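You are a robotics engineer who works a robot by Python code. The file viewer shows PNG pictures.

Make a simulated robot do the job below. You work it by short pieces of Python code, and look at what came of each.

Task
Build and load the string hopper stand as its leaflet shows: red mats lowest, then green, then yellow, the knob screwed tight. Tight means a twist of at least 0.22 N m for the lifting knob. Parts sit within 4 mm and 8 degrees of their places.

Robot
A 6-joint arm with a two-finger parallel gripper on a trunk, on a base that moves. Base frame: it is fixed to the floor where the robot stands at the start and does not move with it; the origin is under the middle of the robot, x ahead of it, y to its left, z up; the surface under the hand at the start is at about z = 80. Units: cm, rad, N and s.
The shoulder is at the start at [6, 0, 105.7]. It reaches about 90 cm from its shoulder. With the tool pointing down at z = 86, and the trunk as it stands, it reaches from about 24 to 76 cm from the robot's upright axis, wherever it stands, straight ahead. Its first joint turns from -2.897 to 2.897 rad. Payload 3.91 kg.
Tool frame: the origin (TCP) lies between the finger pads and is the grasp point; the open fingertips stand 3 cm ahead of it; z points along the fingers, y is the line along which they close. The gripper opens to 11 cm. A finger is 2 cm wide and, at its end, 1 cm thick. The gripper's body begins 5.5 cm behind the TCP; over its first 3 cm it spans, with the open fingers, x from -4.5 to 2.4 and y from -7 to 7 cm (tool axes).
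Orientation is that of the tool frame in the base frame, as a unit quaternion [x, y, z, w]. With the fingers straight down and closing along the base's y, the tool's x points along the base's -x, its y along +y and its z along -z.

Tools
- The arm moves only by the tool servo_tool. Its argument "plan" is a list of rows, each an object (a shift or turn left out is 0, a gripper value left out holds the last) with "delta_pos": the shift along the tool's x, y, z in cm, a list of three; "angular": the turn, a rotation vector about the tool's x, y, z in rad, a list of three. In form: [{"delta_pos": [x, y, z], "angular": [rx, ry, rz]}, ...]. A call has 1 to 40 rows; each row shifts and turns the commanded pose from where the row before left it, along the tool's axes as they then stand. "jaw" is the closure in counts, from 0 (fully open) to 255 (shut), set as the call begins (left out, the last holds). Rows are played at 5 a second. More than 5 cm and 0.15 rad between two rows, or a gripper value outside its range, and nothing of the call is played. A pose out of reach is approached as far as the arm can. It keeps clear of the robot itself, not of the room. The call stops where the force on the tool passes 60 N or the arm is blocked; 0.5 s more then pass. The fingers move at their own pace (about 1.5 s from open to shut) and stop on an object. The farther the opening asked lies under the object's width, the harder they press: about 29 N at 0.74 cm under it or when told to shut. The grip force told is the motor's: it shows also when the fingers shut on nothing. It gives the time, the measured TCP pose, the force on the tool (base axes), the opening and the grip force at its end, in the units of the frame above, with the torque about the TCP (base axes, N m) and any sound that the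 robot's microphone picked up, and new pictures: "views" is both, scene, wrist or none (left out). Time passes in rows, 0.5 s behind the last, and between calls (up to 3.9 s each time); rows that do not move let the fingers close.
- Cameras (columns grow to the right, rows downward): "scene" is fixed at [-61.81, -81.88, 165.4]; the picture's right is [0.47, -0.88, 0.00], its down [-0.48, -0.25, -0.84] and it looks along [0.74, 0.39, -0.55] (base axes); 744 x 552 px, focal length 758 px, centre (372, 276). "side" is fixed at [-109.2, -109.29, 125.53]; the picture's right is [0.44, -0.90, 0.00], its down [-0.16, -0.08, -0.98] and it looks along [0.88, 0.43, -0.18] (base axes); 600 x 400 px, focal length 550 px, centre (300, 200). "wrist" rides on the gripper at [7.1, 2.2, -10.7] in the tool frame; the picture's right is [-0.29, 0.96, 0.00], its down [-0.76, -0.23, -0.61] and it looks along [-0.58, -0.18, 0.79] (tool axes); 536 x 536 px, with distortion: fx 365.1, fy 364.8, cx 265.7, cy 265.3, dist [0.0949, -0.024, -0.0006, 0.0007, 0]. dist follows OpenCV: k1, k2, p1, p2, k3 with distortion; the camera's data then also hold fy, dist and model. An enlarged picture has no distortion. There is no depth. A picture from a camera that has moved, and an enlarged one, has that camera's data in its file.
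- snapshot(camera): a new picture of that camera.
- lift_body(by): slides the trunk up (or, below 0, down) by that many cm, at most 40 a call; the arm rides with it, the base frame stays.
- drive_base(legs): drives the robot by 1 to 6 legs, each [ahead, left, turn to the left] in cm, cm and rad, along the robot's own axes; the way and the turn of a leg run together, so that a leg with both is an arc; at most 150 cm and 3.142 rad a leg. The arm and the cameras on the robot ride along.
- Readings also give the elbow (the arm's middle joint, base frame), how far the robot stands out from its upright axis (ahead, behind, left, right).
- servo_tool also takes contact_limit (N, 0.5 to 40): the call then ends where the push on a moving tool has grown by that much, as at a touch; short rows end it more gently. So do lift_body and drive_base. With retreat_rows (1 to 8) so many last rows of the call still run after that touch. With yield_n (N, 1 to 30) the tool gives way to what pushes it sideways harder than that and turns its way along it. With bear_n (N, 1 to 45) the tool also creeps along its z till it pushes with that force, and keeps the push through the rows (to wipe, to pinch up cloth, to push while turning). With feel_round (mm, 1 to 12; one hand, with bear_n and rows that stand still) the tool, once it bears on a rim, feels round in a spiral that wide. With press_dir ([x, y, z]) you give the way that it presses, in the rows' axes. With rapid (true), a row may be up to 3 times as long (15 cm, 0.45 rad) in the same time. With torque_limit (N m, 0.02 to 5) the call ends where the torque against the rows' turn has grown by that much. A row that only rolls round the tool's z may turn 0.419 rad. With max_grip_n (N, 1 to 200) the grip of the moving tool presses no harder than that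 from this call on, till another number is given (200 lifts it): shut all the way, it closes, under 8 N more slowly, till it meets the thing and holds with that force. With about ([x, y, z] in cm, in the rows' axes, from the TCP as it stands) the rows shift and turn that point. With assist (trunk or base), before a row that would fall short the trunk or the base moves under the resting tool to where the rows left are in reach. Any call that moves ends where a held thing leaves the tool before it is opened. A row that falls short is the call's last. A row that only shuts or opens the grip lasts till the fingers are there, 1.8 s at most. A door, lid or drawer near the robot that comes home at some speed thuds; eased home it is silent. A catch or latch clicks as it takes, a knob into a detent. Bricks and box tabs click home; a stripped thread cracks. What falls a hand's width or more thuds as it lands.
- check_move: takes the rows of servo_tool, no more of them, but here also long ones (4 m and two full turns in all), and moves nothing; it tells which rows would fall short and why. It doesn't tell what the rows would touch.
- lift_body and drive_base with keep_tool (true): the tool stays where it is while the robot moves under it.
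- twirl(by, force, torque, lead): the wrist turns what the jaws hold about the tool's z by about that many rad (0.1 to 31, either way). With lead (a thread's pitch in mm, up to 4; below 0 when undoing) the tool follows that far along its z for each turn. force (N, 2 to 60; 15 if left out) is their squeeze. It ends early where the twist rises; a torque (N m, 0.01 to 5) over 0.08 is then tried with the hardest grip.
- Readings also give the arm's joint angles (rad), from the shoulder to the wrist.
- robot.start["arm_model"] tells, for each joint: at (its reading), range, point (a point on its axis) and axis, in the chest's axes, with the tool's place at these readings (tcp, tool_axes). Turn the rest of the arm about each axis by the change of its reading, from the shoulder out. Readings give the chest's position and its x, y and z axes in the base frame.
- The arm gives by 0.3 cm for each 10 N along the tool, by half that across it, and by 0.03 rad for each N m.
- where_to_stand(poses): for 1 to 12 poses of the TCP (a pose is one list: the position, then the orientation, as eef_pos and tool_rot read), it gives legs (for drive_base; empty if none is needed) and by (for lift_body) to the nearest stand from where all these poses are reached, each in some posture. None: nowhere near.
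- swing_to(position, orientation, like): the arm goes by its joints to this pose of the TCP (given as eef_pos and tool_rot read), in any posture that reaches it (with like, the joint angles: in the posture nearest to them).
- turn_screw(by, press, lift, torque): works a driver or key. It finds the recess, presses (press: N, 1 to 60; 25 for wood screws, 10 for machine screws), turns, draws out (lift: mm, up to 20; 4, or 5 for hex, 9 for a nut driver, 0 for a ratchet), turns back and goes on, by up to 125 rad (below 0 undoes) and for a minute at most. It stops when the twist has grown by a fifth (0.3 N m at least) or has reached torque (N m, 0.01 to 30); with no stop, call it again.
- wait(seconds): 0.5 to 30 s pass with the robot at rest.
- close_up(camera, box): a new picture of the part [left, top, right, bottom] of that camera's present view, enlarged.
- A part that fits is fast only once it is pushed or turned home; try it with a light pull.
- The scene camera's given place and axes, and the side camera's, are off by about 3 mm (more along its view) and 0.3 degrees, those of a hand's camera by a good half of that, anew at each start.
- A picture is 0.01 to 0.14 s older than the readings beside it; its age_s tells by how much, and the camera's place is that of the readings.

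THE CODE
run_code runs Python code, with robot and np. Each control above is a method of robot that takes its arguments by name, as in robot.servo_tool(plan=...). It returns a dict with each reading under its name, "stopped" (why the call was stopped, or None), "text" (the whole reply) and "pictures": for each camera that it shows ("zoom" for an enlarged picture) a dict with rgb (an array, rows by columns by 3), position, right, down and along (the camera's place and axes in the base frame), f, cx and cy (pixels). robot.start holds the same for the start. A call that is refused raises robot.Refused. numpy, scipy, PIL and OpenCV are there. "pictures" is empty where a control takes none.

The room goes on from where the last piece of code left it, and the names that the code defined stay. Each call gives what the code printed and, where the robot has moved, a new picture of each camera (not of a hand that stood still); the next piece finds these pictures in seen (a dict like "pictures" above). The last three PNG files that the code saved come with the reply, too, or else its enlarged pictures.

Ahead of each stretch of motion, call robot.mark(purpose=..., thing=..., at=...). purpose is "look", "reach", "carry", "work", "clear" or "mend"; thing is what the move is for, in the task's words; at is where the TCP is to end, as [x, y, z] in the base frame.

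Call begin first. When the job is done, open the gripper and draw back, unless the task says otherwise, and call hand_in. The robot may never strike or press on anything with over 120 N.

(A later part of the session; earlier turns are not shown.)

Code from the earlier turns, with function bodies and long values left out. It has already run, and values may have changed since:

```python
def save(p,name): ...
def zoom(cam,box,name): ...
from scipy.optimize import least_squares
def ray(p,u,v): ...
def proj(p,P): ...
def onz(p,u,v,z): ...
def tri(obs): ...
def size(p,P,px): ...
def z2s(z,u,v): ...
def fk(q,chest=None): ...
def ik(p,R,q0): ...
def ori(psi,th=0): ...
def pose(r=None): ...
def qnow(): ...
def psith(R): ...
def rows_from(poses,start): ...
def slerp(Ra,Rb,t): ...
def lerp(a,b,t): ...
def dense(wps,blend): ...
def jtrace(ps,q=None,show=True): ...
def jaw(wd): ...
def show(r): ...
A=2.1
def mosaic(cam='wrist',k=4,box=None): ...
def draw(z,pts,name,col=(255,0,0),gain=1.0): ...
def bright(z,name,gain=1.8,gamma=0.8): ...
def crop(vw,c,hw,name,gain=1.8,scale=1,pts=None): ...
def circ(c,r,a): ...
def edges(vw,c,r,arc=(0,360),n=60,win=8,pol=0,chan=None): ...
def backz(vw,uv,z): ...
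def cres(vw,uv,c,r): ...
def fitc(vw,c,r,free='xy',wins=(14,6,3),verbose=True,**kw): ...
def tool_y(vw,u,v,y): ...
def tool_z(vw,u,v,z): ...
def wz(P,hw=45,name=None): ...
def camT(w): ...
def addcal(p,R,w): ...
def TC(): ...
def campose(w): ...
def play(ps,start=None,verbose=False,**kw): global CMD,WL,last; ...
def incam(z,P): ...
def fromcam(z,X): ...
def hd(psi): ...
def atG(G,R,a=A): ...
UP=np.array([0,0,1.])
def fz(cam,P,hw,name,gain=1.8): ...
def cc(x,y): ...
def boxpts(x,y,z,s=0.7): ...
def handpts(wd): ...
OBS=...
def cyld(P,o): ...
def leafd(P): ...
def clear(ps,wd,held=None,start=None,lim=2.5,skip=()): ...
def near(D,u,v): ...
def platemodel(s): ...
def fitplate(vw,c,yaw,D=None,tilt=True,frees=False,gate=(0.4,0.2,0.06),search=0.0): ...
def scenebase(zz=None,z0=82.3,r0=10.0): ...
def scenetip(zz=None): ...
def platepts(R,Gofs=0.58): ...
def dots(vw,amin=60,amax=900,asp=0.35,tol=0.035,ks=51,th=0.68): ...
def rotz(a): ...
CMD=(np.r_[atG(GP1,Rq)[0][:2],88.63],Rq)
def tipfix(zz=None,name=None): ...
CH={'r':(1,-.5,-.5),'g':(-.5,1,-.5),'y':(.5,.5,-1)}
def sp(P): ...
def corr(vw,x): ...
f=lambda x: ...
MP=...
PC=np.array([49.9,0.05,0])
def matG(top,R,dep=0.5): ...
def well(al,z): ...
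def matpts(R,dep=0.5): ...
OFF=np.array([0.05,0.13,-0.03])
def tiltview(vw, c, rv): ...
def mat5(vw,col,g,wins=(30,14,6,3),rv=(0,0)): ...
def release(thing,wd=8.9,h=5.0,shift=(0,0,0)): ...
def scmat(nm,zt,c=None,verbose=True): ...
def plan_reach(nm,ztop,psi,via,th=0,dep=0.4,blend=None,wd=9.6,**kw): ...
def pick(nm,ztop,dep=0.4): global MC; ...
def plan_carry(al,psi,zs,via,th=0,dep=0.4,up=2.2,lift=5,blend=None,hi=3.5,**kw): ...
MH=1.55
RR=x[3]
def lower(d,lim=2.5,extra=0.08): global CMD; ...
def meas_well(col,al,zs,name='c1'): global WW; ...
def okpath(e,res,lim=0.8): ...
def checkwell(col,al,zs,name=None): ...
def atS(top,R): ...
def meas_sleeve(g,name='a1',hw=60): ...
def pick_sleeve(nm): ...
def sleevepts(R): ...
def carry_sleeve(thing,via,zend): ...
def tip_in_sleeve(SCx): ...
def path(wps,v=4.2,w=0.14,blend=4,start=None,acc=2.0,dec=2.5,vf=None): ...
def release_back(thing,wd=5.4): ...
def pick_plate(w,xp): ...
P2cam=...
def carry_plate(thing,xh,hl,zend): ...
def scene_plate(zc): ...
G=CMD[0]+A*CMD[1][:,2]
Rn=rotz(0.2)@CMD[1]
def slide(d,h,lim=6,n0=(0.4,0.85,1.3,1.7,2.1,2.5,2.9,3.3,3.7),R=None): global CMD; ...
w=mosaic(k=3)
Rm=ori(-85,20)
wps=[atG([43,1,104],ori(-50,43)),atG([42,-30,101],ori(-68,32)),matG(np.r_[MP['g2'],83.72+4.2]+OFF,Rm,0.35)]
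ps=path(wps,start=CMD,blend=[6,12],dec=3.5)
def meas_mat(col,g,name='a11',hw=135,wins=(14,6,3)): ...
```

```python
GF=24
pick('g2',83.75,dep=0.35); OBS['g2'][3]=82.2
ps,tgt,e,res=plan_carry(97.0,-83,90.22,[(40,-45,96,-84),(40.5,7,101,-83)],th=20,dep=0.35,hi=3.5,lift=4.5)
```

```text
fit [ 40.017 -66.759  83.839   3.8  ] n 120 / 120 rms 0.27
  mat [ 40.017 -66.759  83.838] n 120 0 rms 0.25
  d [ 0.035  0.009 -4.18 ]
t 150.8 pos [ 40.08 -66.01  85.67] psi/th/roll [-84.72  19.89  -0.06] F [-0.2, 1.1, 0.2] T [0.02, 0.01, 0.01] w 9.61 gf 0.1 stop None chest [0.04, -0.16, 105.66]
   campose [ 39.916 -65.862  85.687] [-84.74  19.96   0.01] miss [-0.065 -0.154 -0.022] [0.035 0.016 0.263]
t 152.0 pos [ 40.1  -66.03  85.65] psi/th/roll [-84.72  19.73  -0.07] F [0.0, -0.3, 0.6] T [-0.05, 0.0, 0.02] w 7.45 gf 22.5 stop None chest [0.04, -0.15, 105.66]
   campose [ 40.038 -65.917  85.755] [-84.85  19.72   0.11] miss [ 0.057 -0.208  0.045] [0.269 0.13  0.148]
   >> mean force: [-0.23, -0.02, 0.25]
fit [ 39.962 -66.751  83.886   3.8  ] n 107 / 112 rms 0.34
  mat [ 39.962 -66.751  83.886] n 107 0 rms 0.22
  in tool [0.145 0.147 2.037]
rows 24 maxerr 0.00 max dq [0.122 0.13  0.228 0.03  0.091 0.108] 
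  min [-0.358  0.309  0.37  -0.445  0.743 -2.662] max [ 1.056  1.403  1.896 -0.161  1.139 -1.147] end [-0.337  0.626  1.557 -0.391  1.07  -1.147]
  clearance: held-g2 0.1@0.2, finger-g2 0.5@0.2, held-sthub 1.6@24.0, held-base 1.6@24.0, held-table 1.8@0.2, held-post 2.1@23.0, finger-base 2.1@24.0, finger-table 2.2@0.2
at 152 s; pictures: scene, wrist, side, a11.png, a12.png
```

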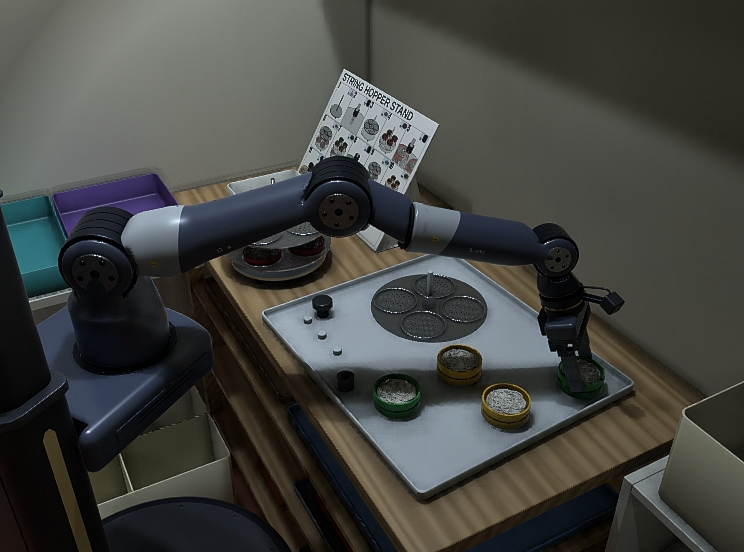

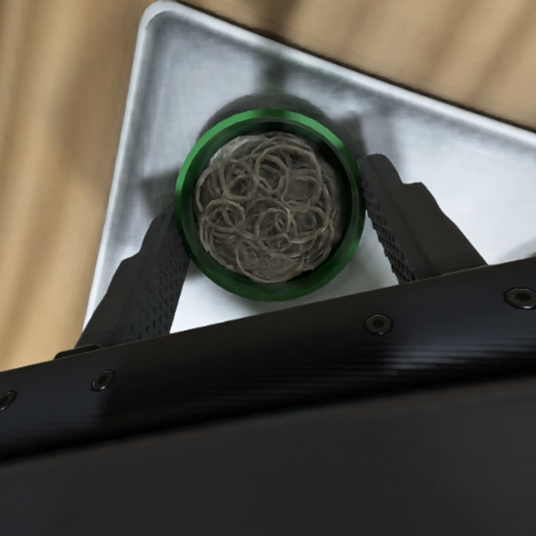

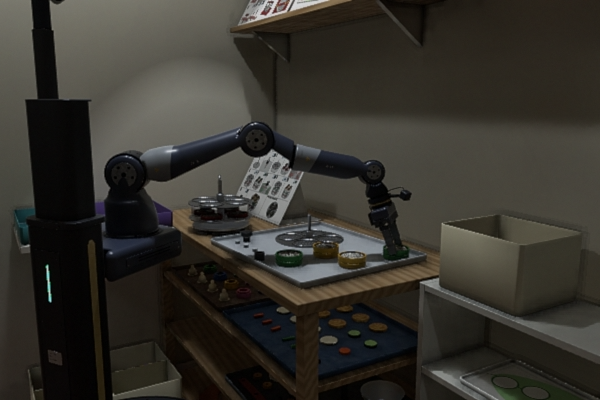

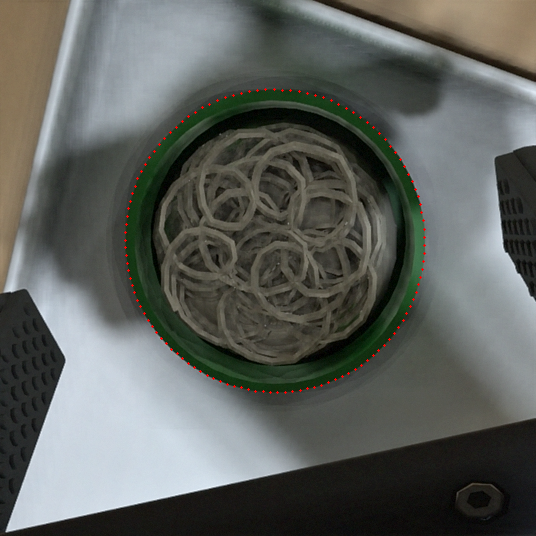

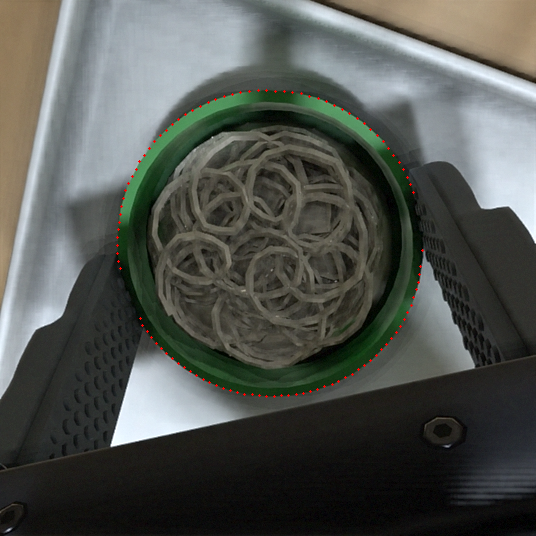

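```python
def mat5(vw,col,g,wins=(30,14,6,3),rv=(0,0)):
    x=np.r_[g,rv]; cc_=vw['position']-g; rho=np.hypot(cc_[0],cc_[1]); az=np.degrees(np.arctan2(cc_[1],cc_[0]))
    half=180 if rho<3.7 else 180-np.degrees(np.arccos(min(1,3.8/rho)))-12
    key='_c%s'%str(CH[col]); vw[key]=vw['rgb'].astype(np.float32)@np.array(CH[col],np.float32)
    for win in wins:
        t=tiltview(vw,x[:3],x[3:])
        uo=edges(t,x[:3],3.8,arc=(az+180-half,az+180+half),n=110,win=win,pol=-1,chan=CH[col])
        ui=edges(t,x[:3],3.547,arc=(az-75,az+75),n=70,win=win,pol=1,chan=CH[col]) if rho>4.5 else np.zeros((0,2))
        def f(y):
            t=tiltview(vw,y[:3],y[3:]); return np.r_[cres(t,uo,y[:3],3.8),cres(t,ui,y[:3],3.547) if len(ui) else [],y[3:]*20]
        s=least_squares(f,x,loss='cauchy',f_scale=max(.7,win/6)); x=s.x
    p,R=campose(vw)
    print('  mat5',x[:3],'tilt deg',np.degrees(x[3:]),'in tool',R.T@(x[:3]-p),'n',len(uo),len(ui),'med %.2f'%np.median(np.abs(s.fun)))
    return x,np.vstack([uo,ui])
def stand_pose(w,zs):
    psi=psith(w['tR'])[0]; D=dots(w,60,1500,0.2); out=[]; uv2=np.zeros((0,2))
    try:
        xr,uv2=fitc(w,PC+zs*UP,RR,'xyz',wins=(16,8,4),arc=(0,360),n=300)
        if len(uv2)>60 and np.linalg.norm(xr[:3]-PC-zs*UP)<0.45: out.append(xr[:3])
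    except Exception as ex_: print('no rim',ex_)
    try:
        if len(D)>=8:
            xp=fitplate(w,PC+zs*UP,141.95,D,search=.3,tilt=False)
            if np.linalg.norm(xp[:3]-PC-zs*UP)<0.45 and abs((xp[3]-141.95+45)%90-45)<0.7: out+= [xp[:3]]*(3 if len(D)>20 else 1)
    except Exception as ex_: print('no dots',ex_)
    return np.mean(out,0),uv2
def meas_well(col,al,zs,name='c1'):
    w=mosaic(k=3); xm,uv=mat5(w,col,fromcam(w,MC)); c,uv2=stand_pose(w,zs)
    d=c+6.604*hd(al)-xm[:3]; print('  well - mat',d,'slid',xm[:3]-fromcam(w,MC))
    if name: crop(w,(804,600),(804,600),name,gain=1.6,pts=np.vstack([uv,uv2]),scale=0.6)
    assert np.linalg.norm(d[:2])<0.5 and np.abs(np.degrees(xm[3:])).max()<3
    return d
def checkwell(col,al,zs,name=None):
    w=mosaic(k=3); c,uv2=stand_pose(w,zs); xm,uv=mat5(w,col,c+6.604*hd(al)+MH*UP,wins=(20,8,3)); e=xm[:3]-(c+6.604*hd(al)); print('  SEAT mat - well',e)
    if name: crop(w,(804,600),(804,600),name,gain=1.6,pts=np.vstack([uv,uv2]),scale=0.6)
    assert np.linalg.norm(e[:2])<0.3 and abs(e[2]-MH)<0.2 and np.abs(np.degrees(xm[3:])).max()<2.5
def gentle():
    z0=CMD[0][2]; p0=CMD[0].copy(); return lambda p:1.6+np.linalg.norm(p-p0)*1.0
ps,tgt,e,res=plan_carry(97.0,-83,90.22,[(40,-45,96,-84),(40.5,7,101,-83)],th=20,dep=0.35,hi=3.5,lift=4.5,vf=gentle()); okpath(e,res)
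robot.mark(purpose='carry',thing='first green mat',at=tgt.tolist())
r=play(ps); d=meas_well('g',97.0,90.25)
```

```text
rows 25 maxerr 0.00 max dq [0.119 0.139 0.238 0.029 0.093 0.105] 
  min [-0.357  0.308  0.37  -0.445  0.742 -2.662] max [ 1.056  1.403  1.897 -0.161  1.14  -1.147] end [-0.337  0.626  1.557 -0.391  1.07  -1.147]
  clearance: held-g2 -0.0@0.2, finger-g2 0.4@0.2, held-sthub 1.6@25.0, held-base 1.6@25.0, held-table 1.7@0.2, held-post 2.1@24.0, finger-base 2.1@25.0, finger-table 2.1@0.2
t 158.0 pos [49.03  7.27 96.1 ] psi/th/roll [-82.75  20.07  -0.03] F [-0.4, 0.3, 0.1] T [-0.01, -0.01, -0.01] w 7.45 gf 22.7 stop None chest [0.13, 0.11, 105.7]
   campose [48.996  7.388 96.141] [-82.73  20.12  -0.11] miss [-0.045 -0.196  0.202] [-0.103 -0.125  0.271]
  mat5 [48.967  6.549 94.278] tilt deg [-0.416  0.087] in tool [0.137 0.138 2.034] n 103 0 med 0.25
fit [49.875  0.06  90.3   11.192] n 99 / 115 rms 0.43
plate [ 49.88    0.062  90.33  142.172   0.      0.      4.67 ] n 62 / 65 rms 0.37
  well - mat [ 0.106  0.067 -3.956] slid [ 0.008  0.008 -0.002]
at 158 s; pictures: scene, wrist, side, c1.png
```

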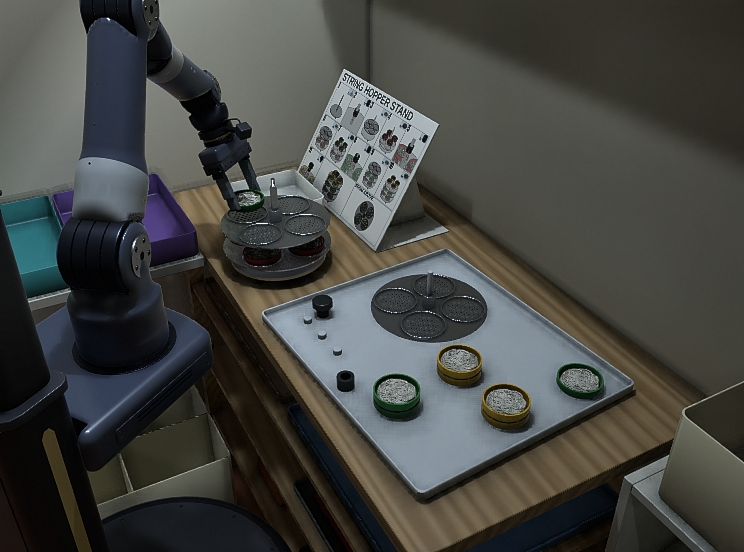

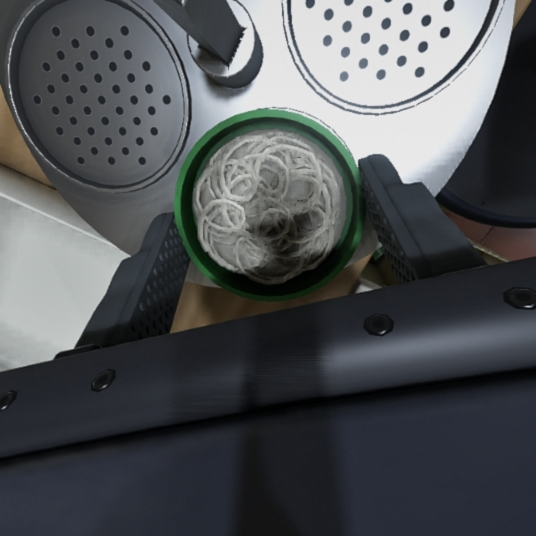

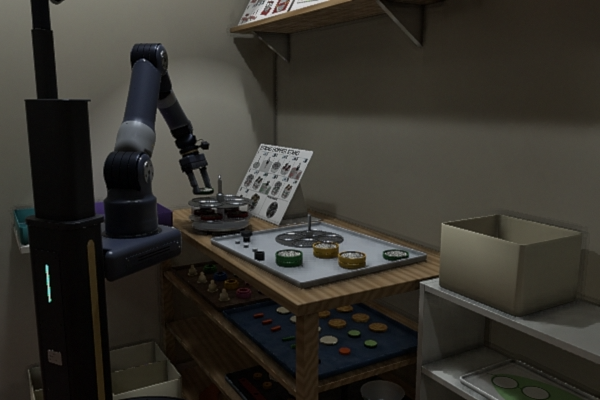

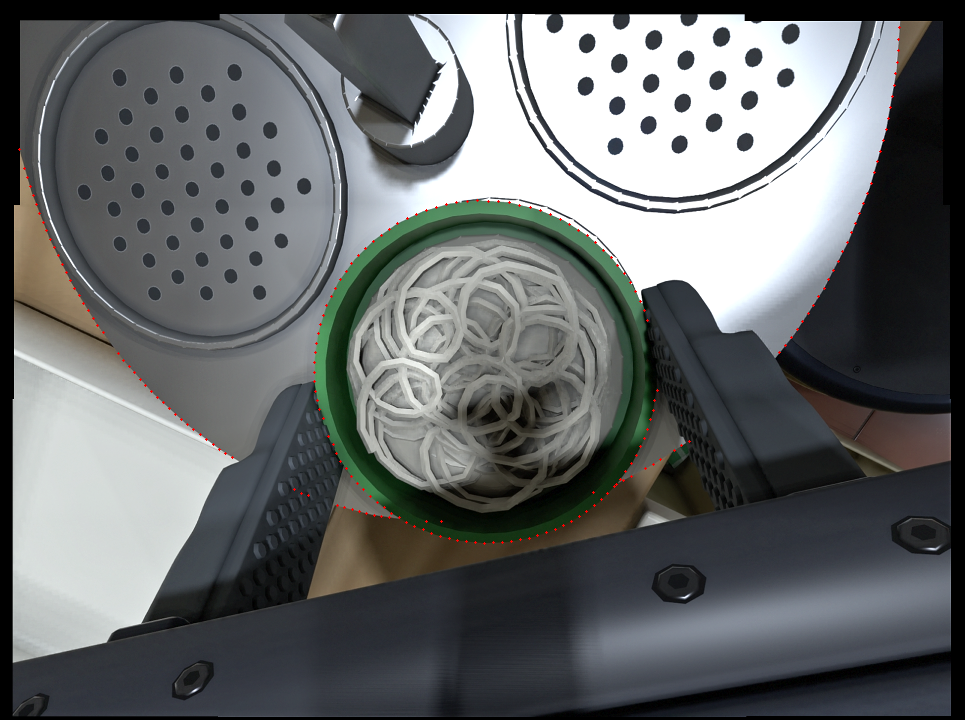

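```python
r=lower(d,extra=-0.05); r=release('first green mat',h=6,shift=1.0*hd(97)); checkwell('g',97.0,90.25,'c2')
OBS['m3']=[*well(97,0)[:2],3.8,91.85]
ps,tgt,e,res=plan_reach('g2',82.15,-90,[(40.5,7,101.5,-85),(40,-40,97,-88)],th=20,dep=0.3); okpath(e,res)
print(robot.check_move(plan=rows_from(ps+[matG(np.r_[MP['g2'],82.1],ori(-90,20)),matG(np.r_[MP['g2'],88],ori(-90,20))],CMD))['text'])
```

```text
t 159.7 pos [49.01  7.3  93.73] psi/th/roll [-82.75  20.07  -0.03] F [0.9, -0.6, -1.3] T [0.02, 0.01, 0.04] w 7.45 gf 23.0 stop None chest [0.13, 0.11, 105.7]
   campose [48.966  7.399 93.717] [-82.86  19.94  -0.01] miss [-0.181 -0.251  0.134] [0.065 0.001 0.14 ]
  went down 2.36 of 2.36
t 161.5 pos [48.82  8.58 99.72] psi/th/roll [-82.91  20.08  -0.06] F [-1.3, -0.7, 0.3] T [0.01, -0.01, -0.04] w 8.84 gf 0.1 stop None chest [0.12, 0.11, 105.7]
   campose [48.803  8.573 99.601] [-82.73  20.07   0.03] miss [-0.222 -0.07   0.017] [-0.073  0.024  0.273]
fit [49.8    0.163 90.074 11.192] n 146 / 154 rms 0.32
plate [ 49.811   0.159  90.106 142.279   0.      0.      4.67 ] n 63 / 67 rms 0.23
  mat5 [48.941  6.627 91.659] tilt deg [0.124 0.514] in tool [-0.896  0.106  8.128] n 110 0 med 0.24
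  SEAT mat - well [-0.062 -0.088  1.561]
rows 23 maxerr 0.00 max dq [0.118 0.111 0.185 0.023 0.068 0.099] 
  min [-0.37   0.304  0.354 -0.439  0.776 -2.56 ] max [ 1.047  1.372  1.883 -0.192  1.164 -1.135] end [ 1.047  1.372  0.354 -0.192  1.117 -2.56 ]
  clearance: finger-post 2.1@4.5
every row is in reach
at 162 s; pictures: scene, wrist, side, c2.png
```

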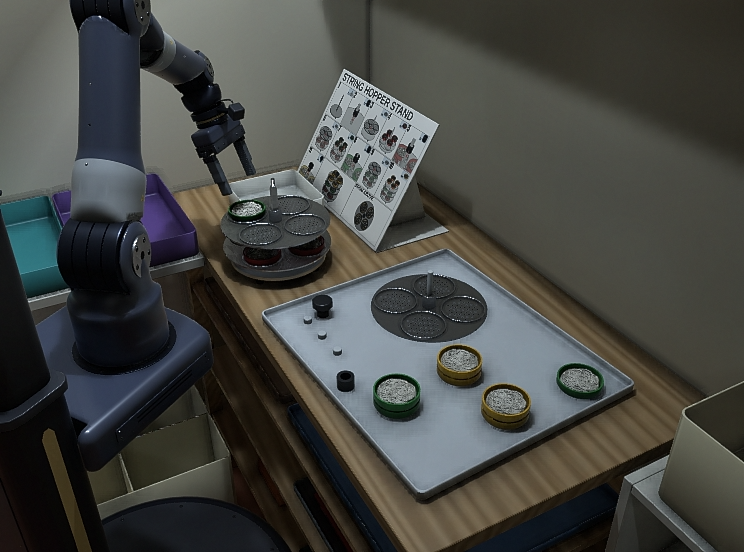

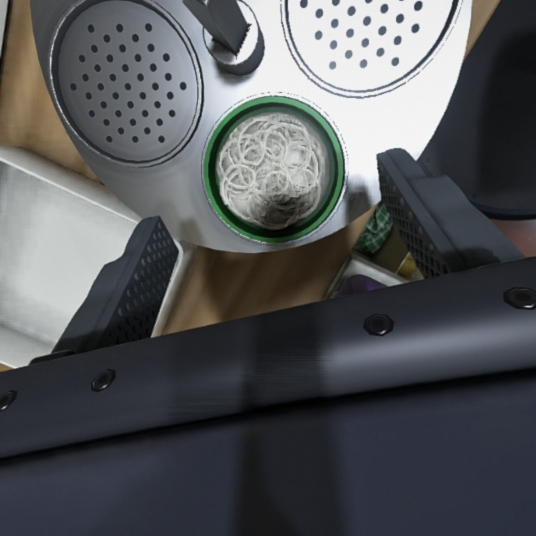

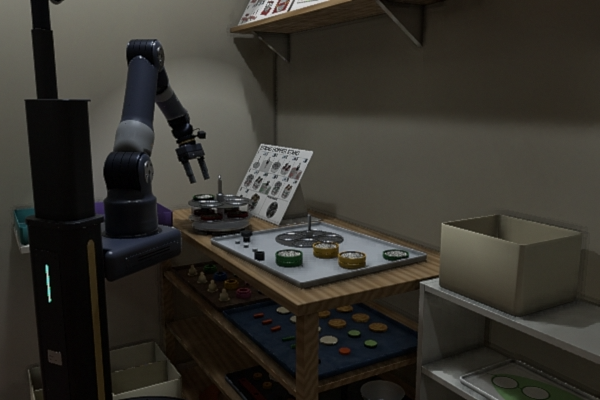

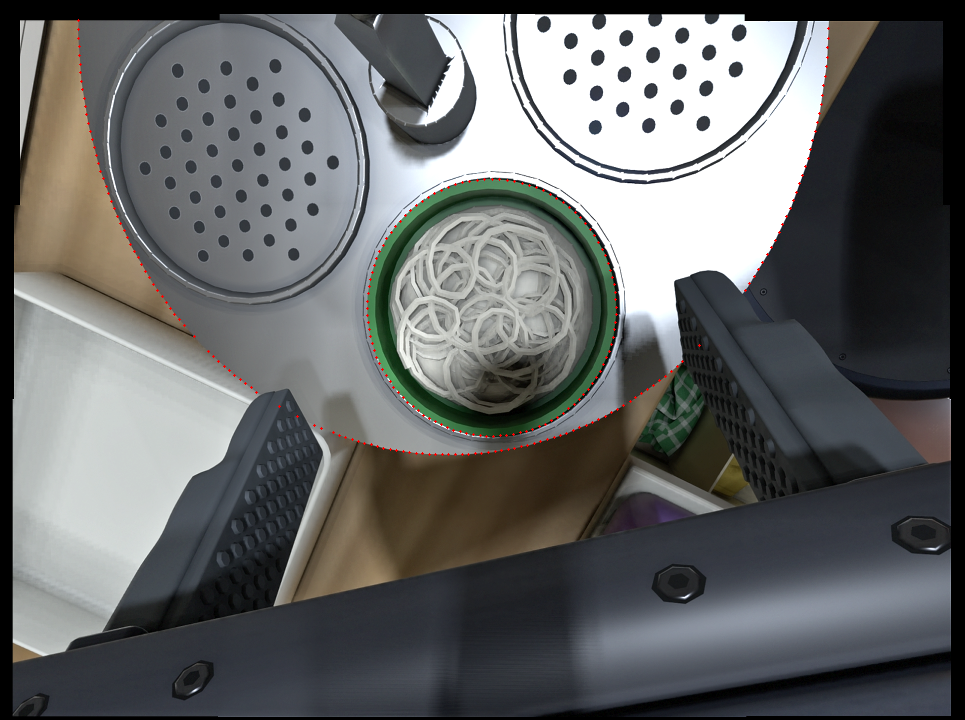

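```python
ps,tgt,e,res=plan_reach('g2',82.15,-86,[(40,7.5,101.5,-84),(40,-40,97,-85)],th=20,dep=0.3); okpath(e,res)
robot.mark(purpose='reach',thing='second green mat',at=tgt.tolist())
r=play(ps,jaw=jaw(9.6)); pick('g2',82.15,dep=0.3); del OBS['g2']
ps,tgt,e,res=plan_carry(7.1,187.1,90.22,[(49,-42,98,-115)],th=20,dep=0.3,hi=4,lift=4.5,vf=gentle())
print(robot.check_move(plan=rows_from(ps,CMD))['text'])
```

```text
rows 23 maxerr 0.00 max dq [0.121 0.11  0.183 0.026 0.067 0.105] 
  min [-0.376  0.291  0.381 -0.441  0.756 -2.641] max [ 1.055  1.359  1.9   -0.168  1.164 -1.136] end [ 1.055  1.359  0.381 -0.168  1.089 -2.641]
  clearance: finger-post 2.5@4.5
t 167.1 pos [ 39.84 -65.99  88.58] psi/th/roll [-85.96  19.79  -0.04] F [0.2, -0.1, -1.0] T [-0.01, 0.03, 0.01] w 9.65 gf 0.0 stop None chest [0.09, -0.06, 105.73]
   campose [ 39.873 -65.919  88.392] [-85.99  19.77  -0.03] miss [-0.087 -0.202  0.023] [ 0.229 -0.017  0.008]
fit [ 39.913 -66.732  82.14    3.8  ] n 120 / 120 rms 0.19
  mat [ 39.913 -66.732  82.139] n 120 0 rms 0.01
  d [ 0.089  0.038 -4.2  ]
t 168.2 pos [ 40.1  -65.9   84.17] psi/th/roll [-85.96  19.63  -0.04] F [0.4, -0.2, -0.6] T [-0.02, -0.02, -0.01] w 9.65 gf 0.0 stop None chest [0.1, -0.07, 105.72]
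   campose [ 39.97  -65.948  84.099] [-86.01  19.68  -0.05] miss [-0.08  -0.269 -0.07 ] [ 0.326 -0.031 -0.011]
t 169.4 pos [ 40.1  -65.91  84.2 ] psi/th/roll [-86.    19.89  -0.29] F [-0.8, -0.2, -0.4] T [0.02, 0.01, -0.01] w 7.43 gf 22.9 stop None chest [0.09, -0.07, 105.72]
   campose [ 40.082 -66.016  84.069] [-86.09  19.99  -0.16] miss [ 0.033 -0.338 -0.101] [ 0.02  -0.158 -0.094]
   >> mean force: [0.19, 0.08, 0.47]
fit [ 40.003 -66.799  82.116   3.8  ] n 106 / 108 rms 0.28
  mat [ 40.003 -66.798  82.116] n 106 0 rms 0.23
  in tool [0.061 0.137 2.1  ]
rows 22 maxerr 0.00 max dq [0.069 0.105 0.161 0.051 0.051 0.159] 
  min [-0.036  0.825  0.365 -0.372  1.025 -2.632] max [ 1.054  1.428  1.101 -0.03   1.632 -0.082] end [-0.036  0.943  0.976 -0.03   1.57  -0.082]
  clearance: held-table 0.1@0.2, finger-table 0.6@0.2, held-sthub 1.6@22.0, held-base 1.6@22.0, held-post 1.7@19.2, held-m3 2.0@22.0, finger-base 2.1@22.0, finger-post 2.4@18.2
every row is in reach
at 169 s; pictures: scene, wrist, side, a11.png, a12.png
```

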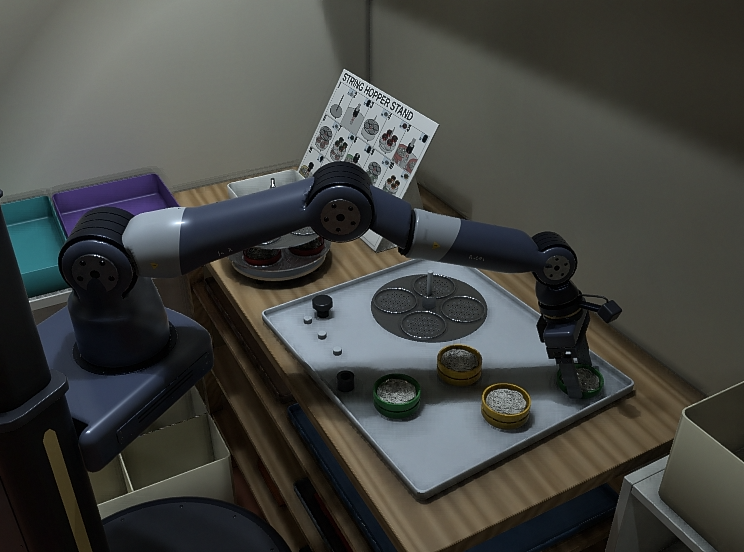

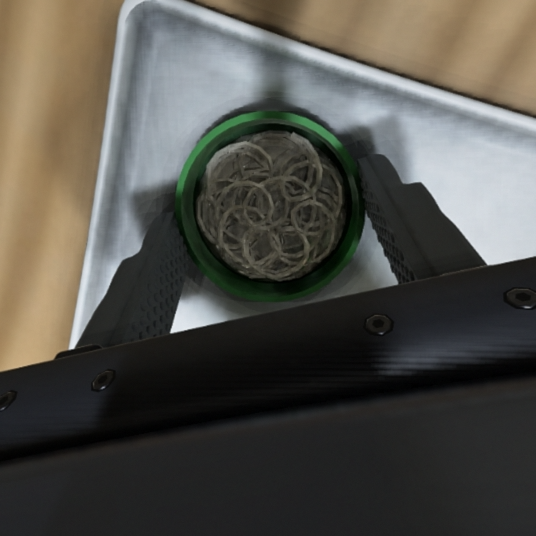

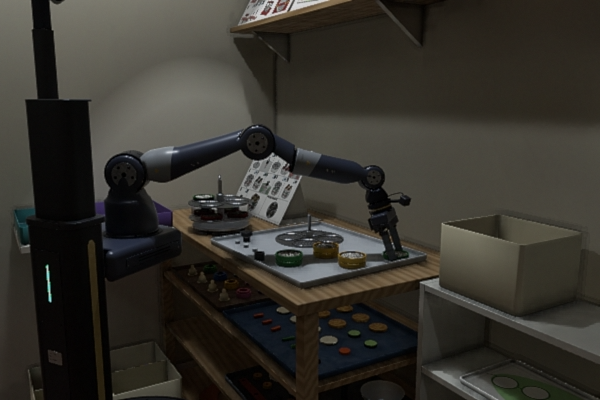

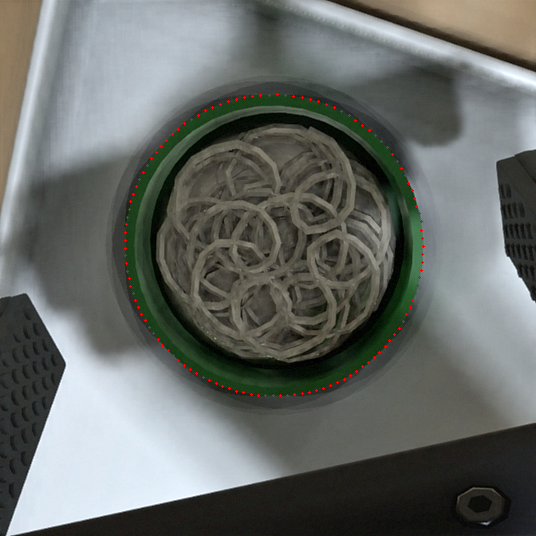

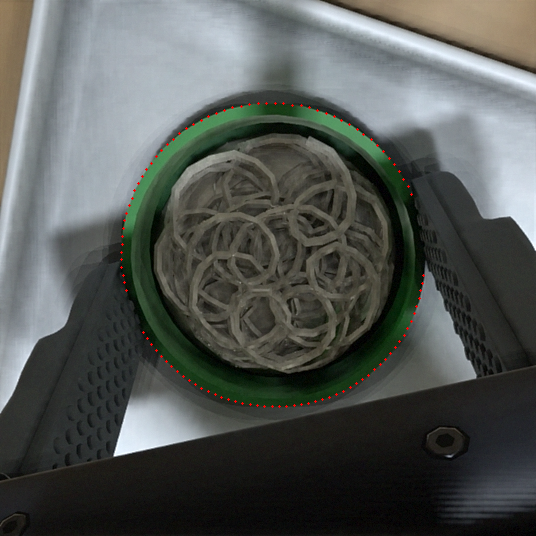

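```python
ps,tgt,e,res=plan_carry(7.1,187.1,90.22,[(48,-45,97,-110),(57.5,-12,100.5,-160)],th=20,dep=0.3,hi=4,lift=4.5,vf=gentle(),blend=[2.5,12,8,3]); okpath(e,res)
robot.mark(purpose='carry',thing='second green mat',at=tgt.tolist())
r=play(ps); d=meas_well('g',7.1,90.22)
r=lower(d,extra=0.0); r=release('second green mat',h=6,shift=1.0*hd(7)); checkwell('g',7.1,90.22,'c2')
OBS['m0']=[*well(7.1,0)[:2],3.8,91.85]
```

```text
rows 22 maxerr 0.00 max dq [0.07  0.105 0.162 0.046 0.065 0.158] 
  min [-0.036  0.866  0.365 -0.371  1.025 -2.632] max [ 1.054  1.428  1.032 -0.03   1.655 -0.082] end [-0.036  0.943  0.976 -0.03   1.57  -0.082]
  clearance: held-table 0.1@0.2, finger-table 0.6@0.2, held-sthub 1.6@22.0, held-base 1.6@22.0, held-post 2.0@19.8, held-m3 2.0@22.0, finger-base 2.1@22.0
t 174.9 pos [57.22  0.87 96.13] psi/th/roll [-173.05   19.95    0.18] F [-0.7, 0.0, -0.2] T [0.02, 0.01, 0.0] w 7.43 gf 23.0 stop None chest [0.2, -0.01, 105.62]
   campose [57.211  0.784 96.091] [-173.12   19.98    0.07] miss [-0.141 -0.318  0.102] [ 0.069 -0.013 -0.218]
  mat5 [56.452  0.838 94.12 ] tilt deg [-0.117  0.513] in tool [0.028 0.143 2.108] n 96 0 med 0.23
fit [50.004  0.177 90.229 11.192] n 97 / 111 rms 0.33
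plate [ 50.002   0.181  90.263 142.09    0.      0.      4.67 ] n 43 / 45 rms 0.14
  well - mat [ 0.104  0.158 -3.866] slid [ 0.027  0.01  -0.02 ]
t 176.5 pos [57.27  1.09 93.85] psi/th/roll [-173.05   20.06    0.18] F [-0.3, 1.0, -0.5] T [0.01, 0.0, -0.03] w 7.43 gf 22.9 stop None chest [0.21, -0.01, 105.62]
   campose [57.308  1.108 93.787] [-173.05   20.04    0.13] miss [-0.148 -0.152  0.114] [ 0.12   0.053 -0.155]
  went down 2.32 of 2.32
t 178.4 pos [58.33  1.16 99.77] psi/th/roll [-173.03   20.07    0.07] F [0.1, 0.3, -0.1] T [0.0, 0.0, 0.01] w 8.91 gf 0.1 stop None chest [0.2, -0.01, 105.62]
   campose [58.215  1.228 99.861] [-173.     19.98    0.06] miss [-0.233 -0.154  0.187] [ 0.064 -0.01  -0.098]
fit [49.97   0.285 90.27  11.192] n 138 / 148 rms 0.33
plate [ 49.971   0.288  90.302 142.198   0.      0.      4.67 ] n 43 / 44 rms 0.12
  mat5 [56.509  1.169 91.846] tilt deg [0.346 0.423] in tool [-1.141  0.141  8.114] n 110 0 med 0.21
  SEAT mat - well [-0.014  0.066  1.552]
at 178 s; pictures: scene, wrist, side, c1.png, c2.png
```

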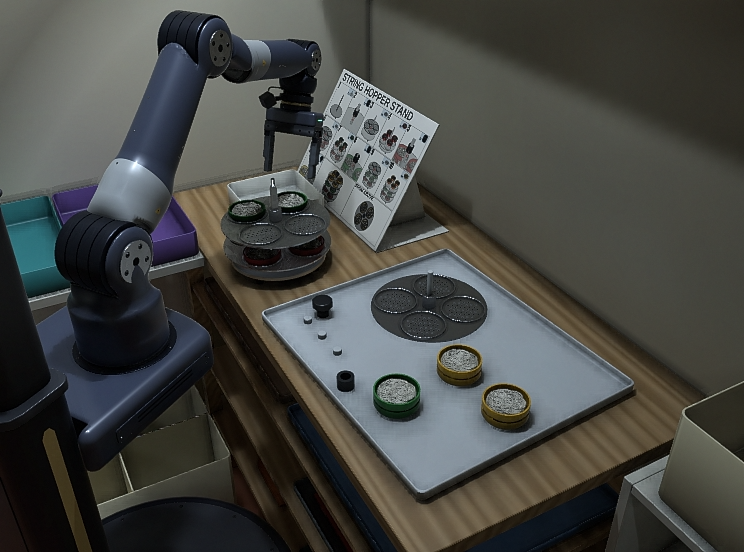

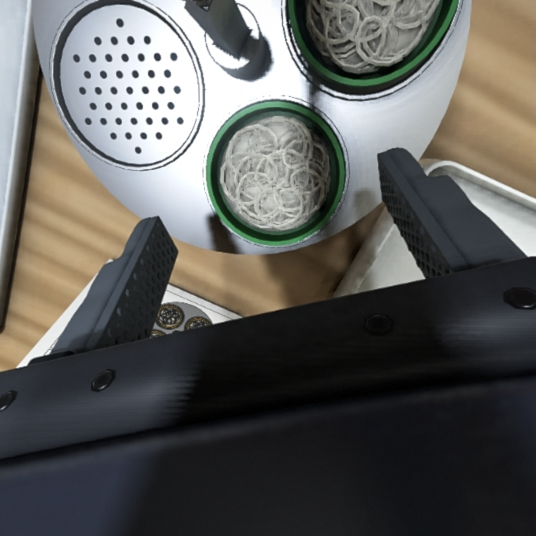

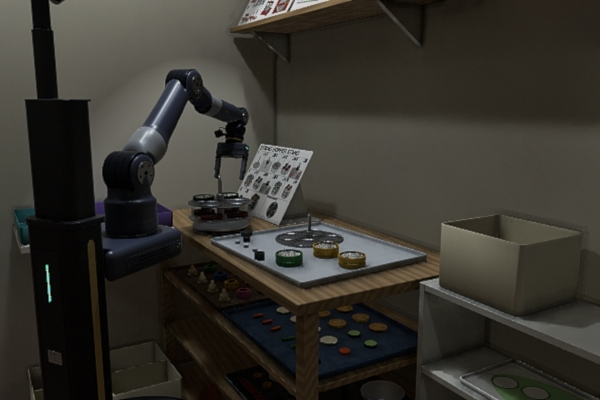

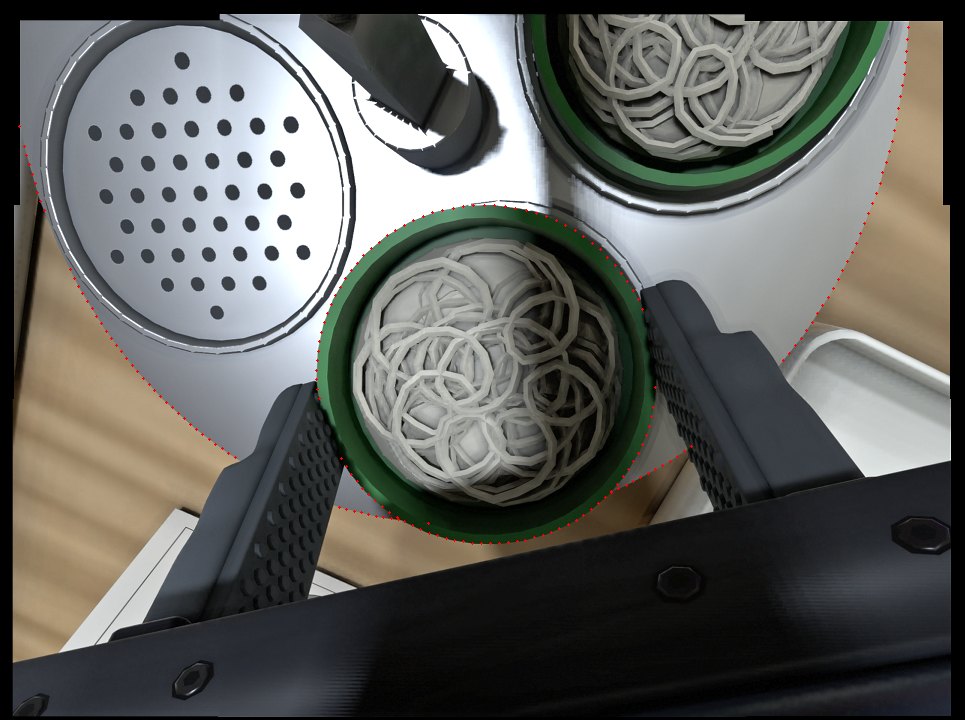

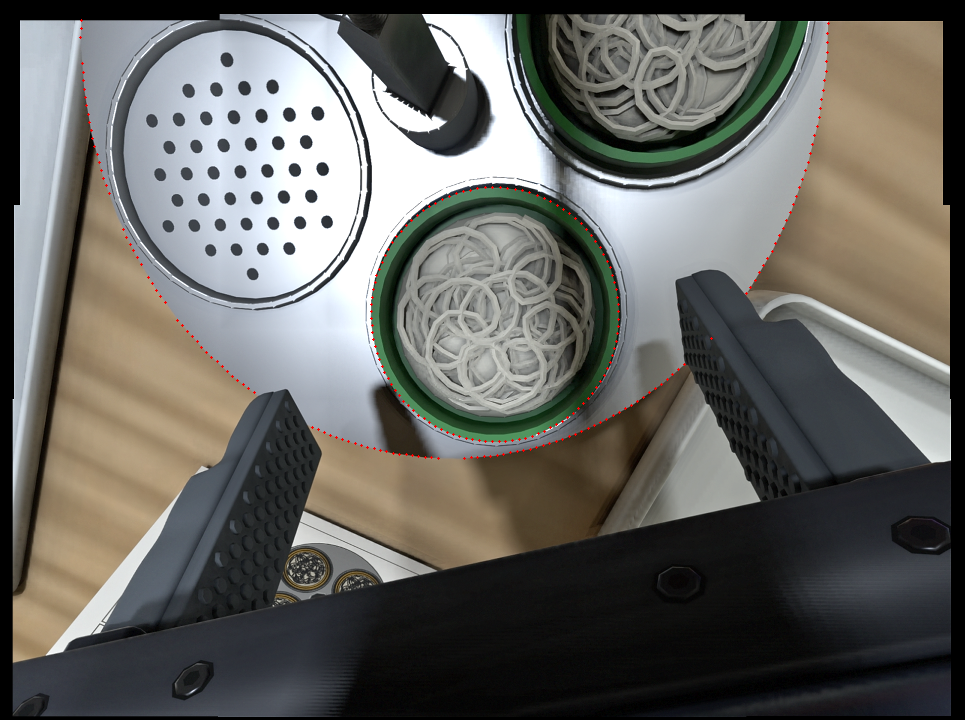

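```python
OFF=np.array([0.1,0.15,-0.05]); MP['g1']=[21.55,-41.65]
ps,tgt,e,res=plan_reach('g1',83.75,187,[(56,-12,102.5,187,15),(33,-32,97,187,3)],blend=[7,12]); okpath(e,res,1.5)
robot.mark(purpose='reach',thing='third green mat',at=tgt.tolist())
r=play(ps,jaw=jaw(9.6)); pick('g1',83.75); OBS['g1'][3]=82.2
ps,tgt,e,res=plan_carry(187.1,187.1,90.22,[(29,-26,98,187)],vf=gentle()); okpath(e,res)
robot.mark(purpose='carry',thing='third green mat',at=tgt.tolist())
r=play(ps); d=meas_well('g',187.1,90.22)
```

```text
rows 18 maxerr 0.00 max dq [0.098 0.056 0.106 0.016 0.085 0.103] 
  min [-0.033  0.539  0.885 -0.094  0.834 -1.336] max [ 1.214  0.925  1.643 -0.     1.679 -0.087] end [ 1.214  0.705  1.601 -0.     0.834 -1.336]
  clearance: 
t 183.1 pos [ 21.67 -41.68  90.16] psi/th/roll [-172.89    0.45    0.14] F [-0.6, -0.2, -0.1] T [0.01, 0.0, 0.02] w 9.58 gf 0.0 stop None chest [-0.02, -0.14, 105.59]
   campose [ 21.562 -41.515  90.069] [-172.77    0.47    0.18] miss [-0.088 -0.015  0.069] [0.122 0.489 0.23 ]
fit [ 21.574 -41.438  83.815   3.8  ] n 120 / 120 rms 0.44
  mat [ 21.583 -41.442  83.803] n 120 59 rms 0.29
  d [ 0.056 -0.042 -4.166]
t 184.3 pos [ 21.68 -41.77  85.91] psi/th/roll [-172.89    0.45    0.14] F [0.5, 0.9, 1.1] T [0.04, -0.05, 0.02] w 9.58 gf 0.1 stop None chest [-0.02, -0.15, 105.6]
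   campose [ 21.696 -41.747  85.934] [-172.86    0.29    0.1 ] miss [-0.01  -0.205  0.1  ] [0.064 0.299 0.144]
t 185.5 pos [ 21.63 -41.76  85.89] psi/th/roll [-172.89   -0.14    0.34] F [0.7, 0.0, 1.4] T [0.0, 0.01, -0.01] w 7.5 gf 23.1 stop None chest [-0.02, -0.15, 105.6]
   campose [ 21.705 -41.792  85.839] [-172.89   -0.07    0.37] miss [-0.001 -0.25   0.006] [ 0.376 -0.029  0.109]
   >> mean force: [0.04, 0.06, 0.15]
fit [ 22.107 -41.584  83.335   3.8  ] n 94 / 113 rms 0.56
  mat [ 22.098 -41.58   83.342] n 94 21 rms 0.32
  in tool [-0.412  0.146  2.499]
rows 17 maxerr 0.00 max dq [0.122 0.087 0.069 0.005 0.068 0.122] 
  min [ 0.01   0.287  1.593 -0.001  0.742 -1.342] max [ 1.213  0.803  1.916  0.005  0.987 -0.134] end [ 0.01   0.446  1.795 -0.001  0.9   -0.134]
  clearance: held-g1 0.0@0.2, finger-g1 0.7@0.2, held-sthub 1.4@17.0, held-base 1.6@17.0, held-table 1.7@0.2, held-post 1.8@16.0, held-m3 1.9@17.0, body-post 2.2@17.0, finger-m3 2.3@17.0, finger-base 2.3@17.0, finger-table 2.4@0.2
t 189.4 pos [43.6  -0.64 96.11] psi/th/roll [-173.     -0.01    0.23] F [0.0, 0.0, 0.1] T [-0.04, -0.02, 0.01] w 7.5 gf 22.9 stop None chest [0.09, 0.06, 105.69]
   campose [43.327 -0.786 96.313] [-172.89    0.02    0.14] miss [-0.12  -0.17   0.293] [0.133 0.04  0.008]
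  mat5 [43.343 -0.635 94.276] tilt deg [-0.022  0.039] in tool [-0.036  0.143  2.037] n 95 66 med 0.24
fit [49.873  0.092 90.357 11.192] n 136 / 173 rms 0.47
plate [ 49.895   0.085  90.363 142.257   0.      0.      4.67 ] n 20 / 21 rms 0.21
  well - mat [-0.007 -0.095 -3.915] slid [-0.369 -0.049  0.459]
at 189 s; pictures: scene, wrist, side, a11.png, a12.png, c1.png
```

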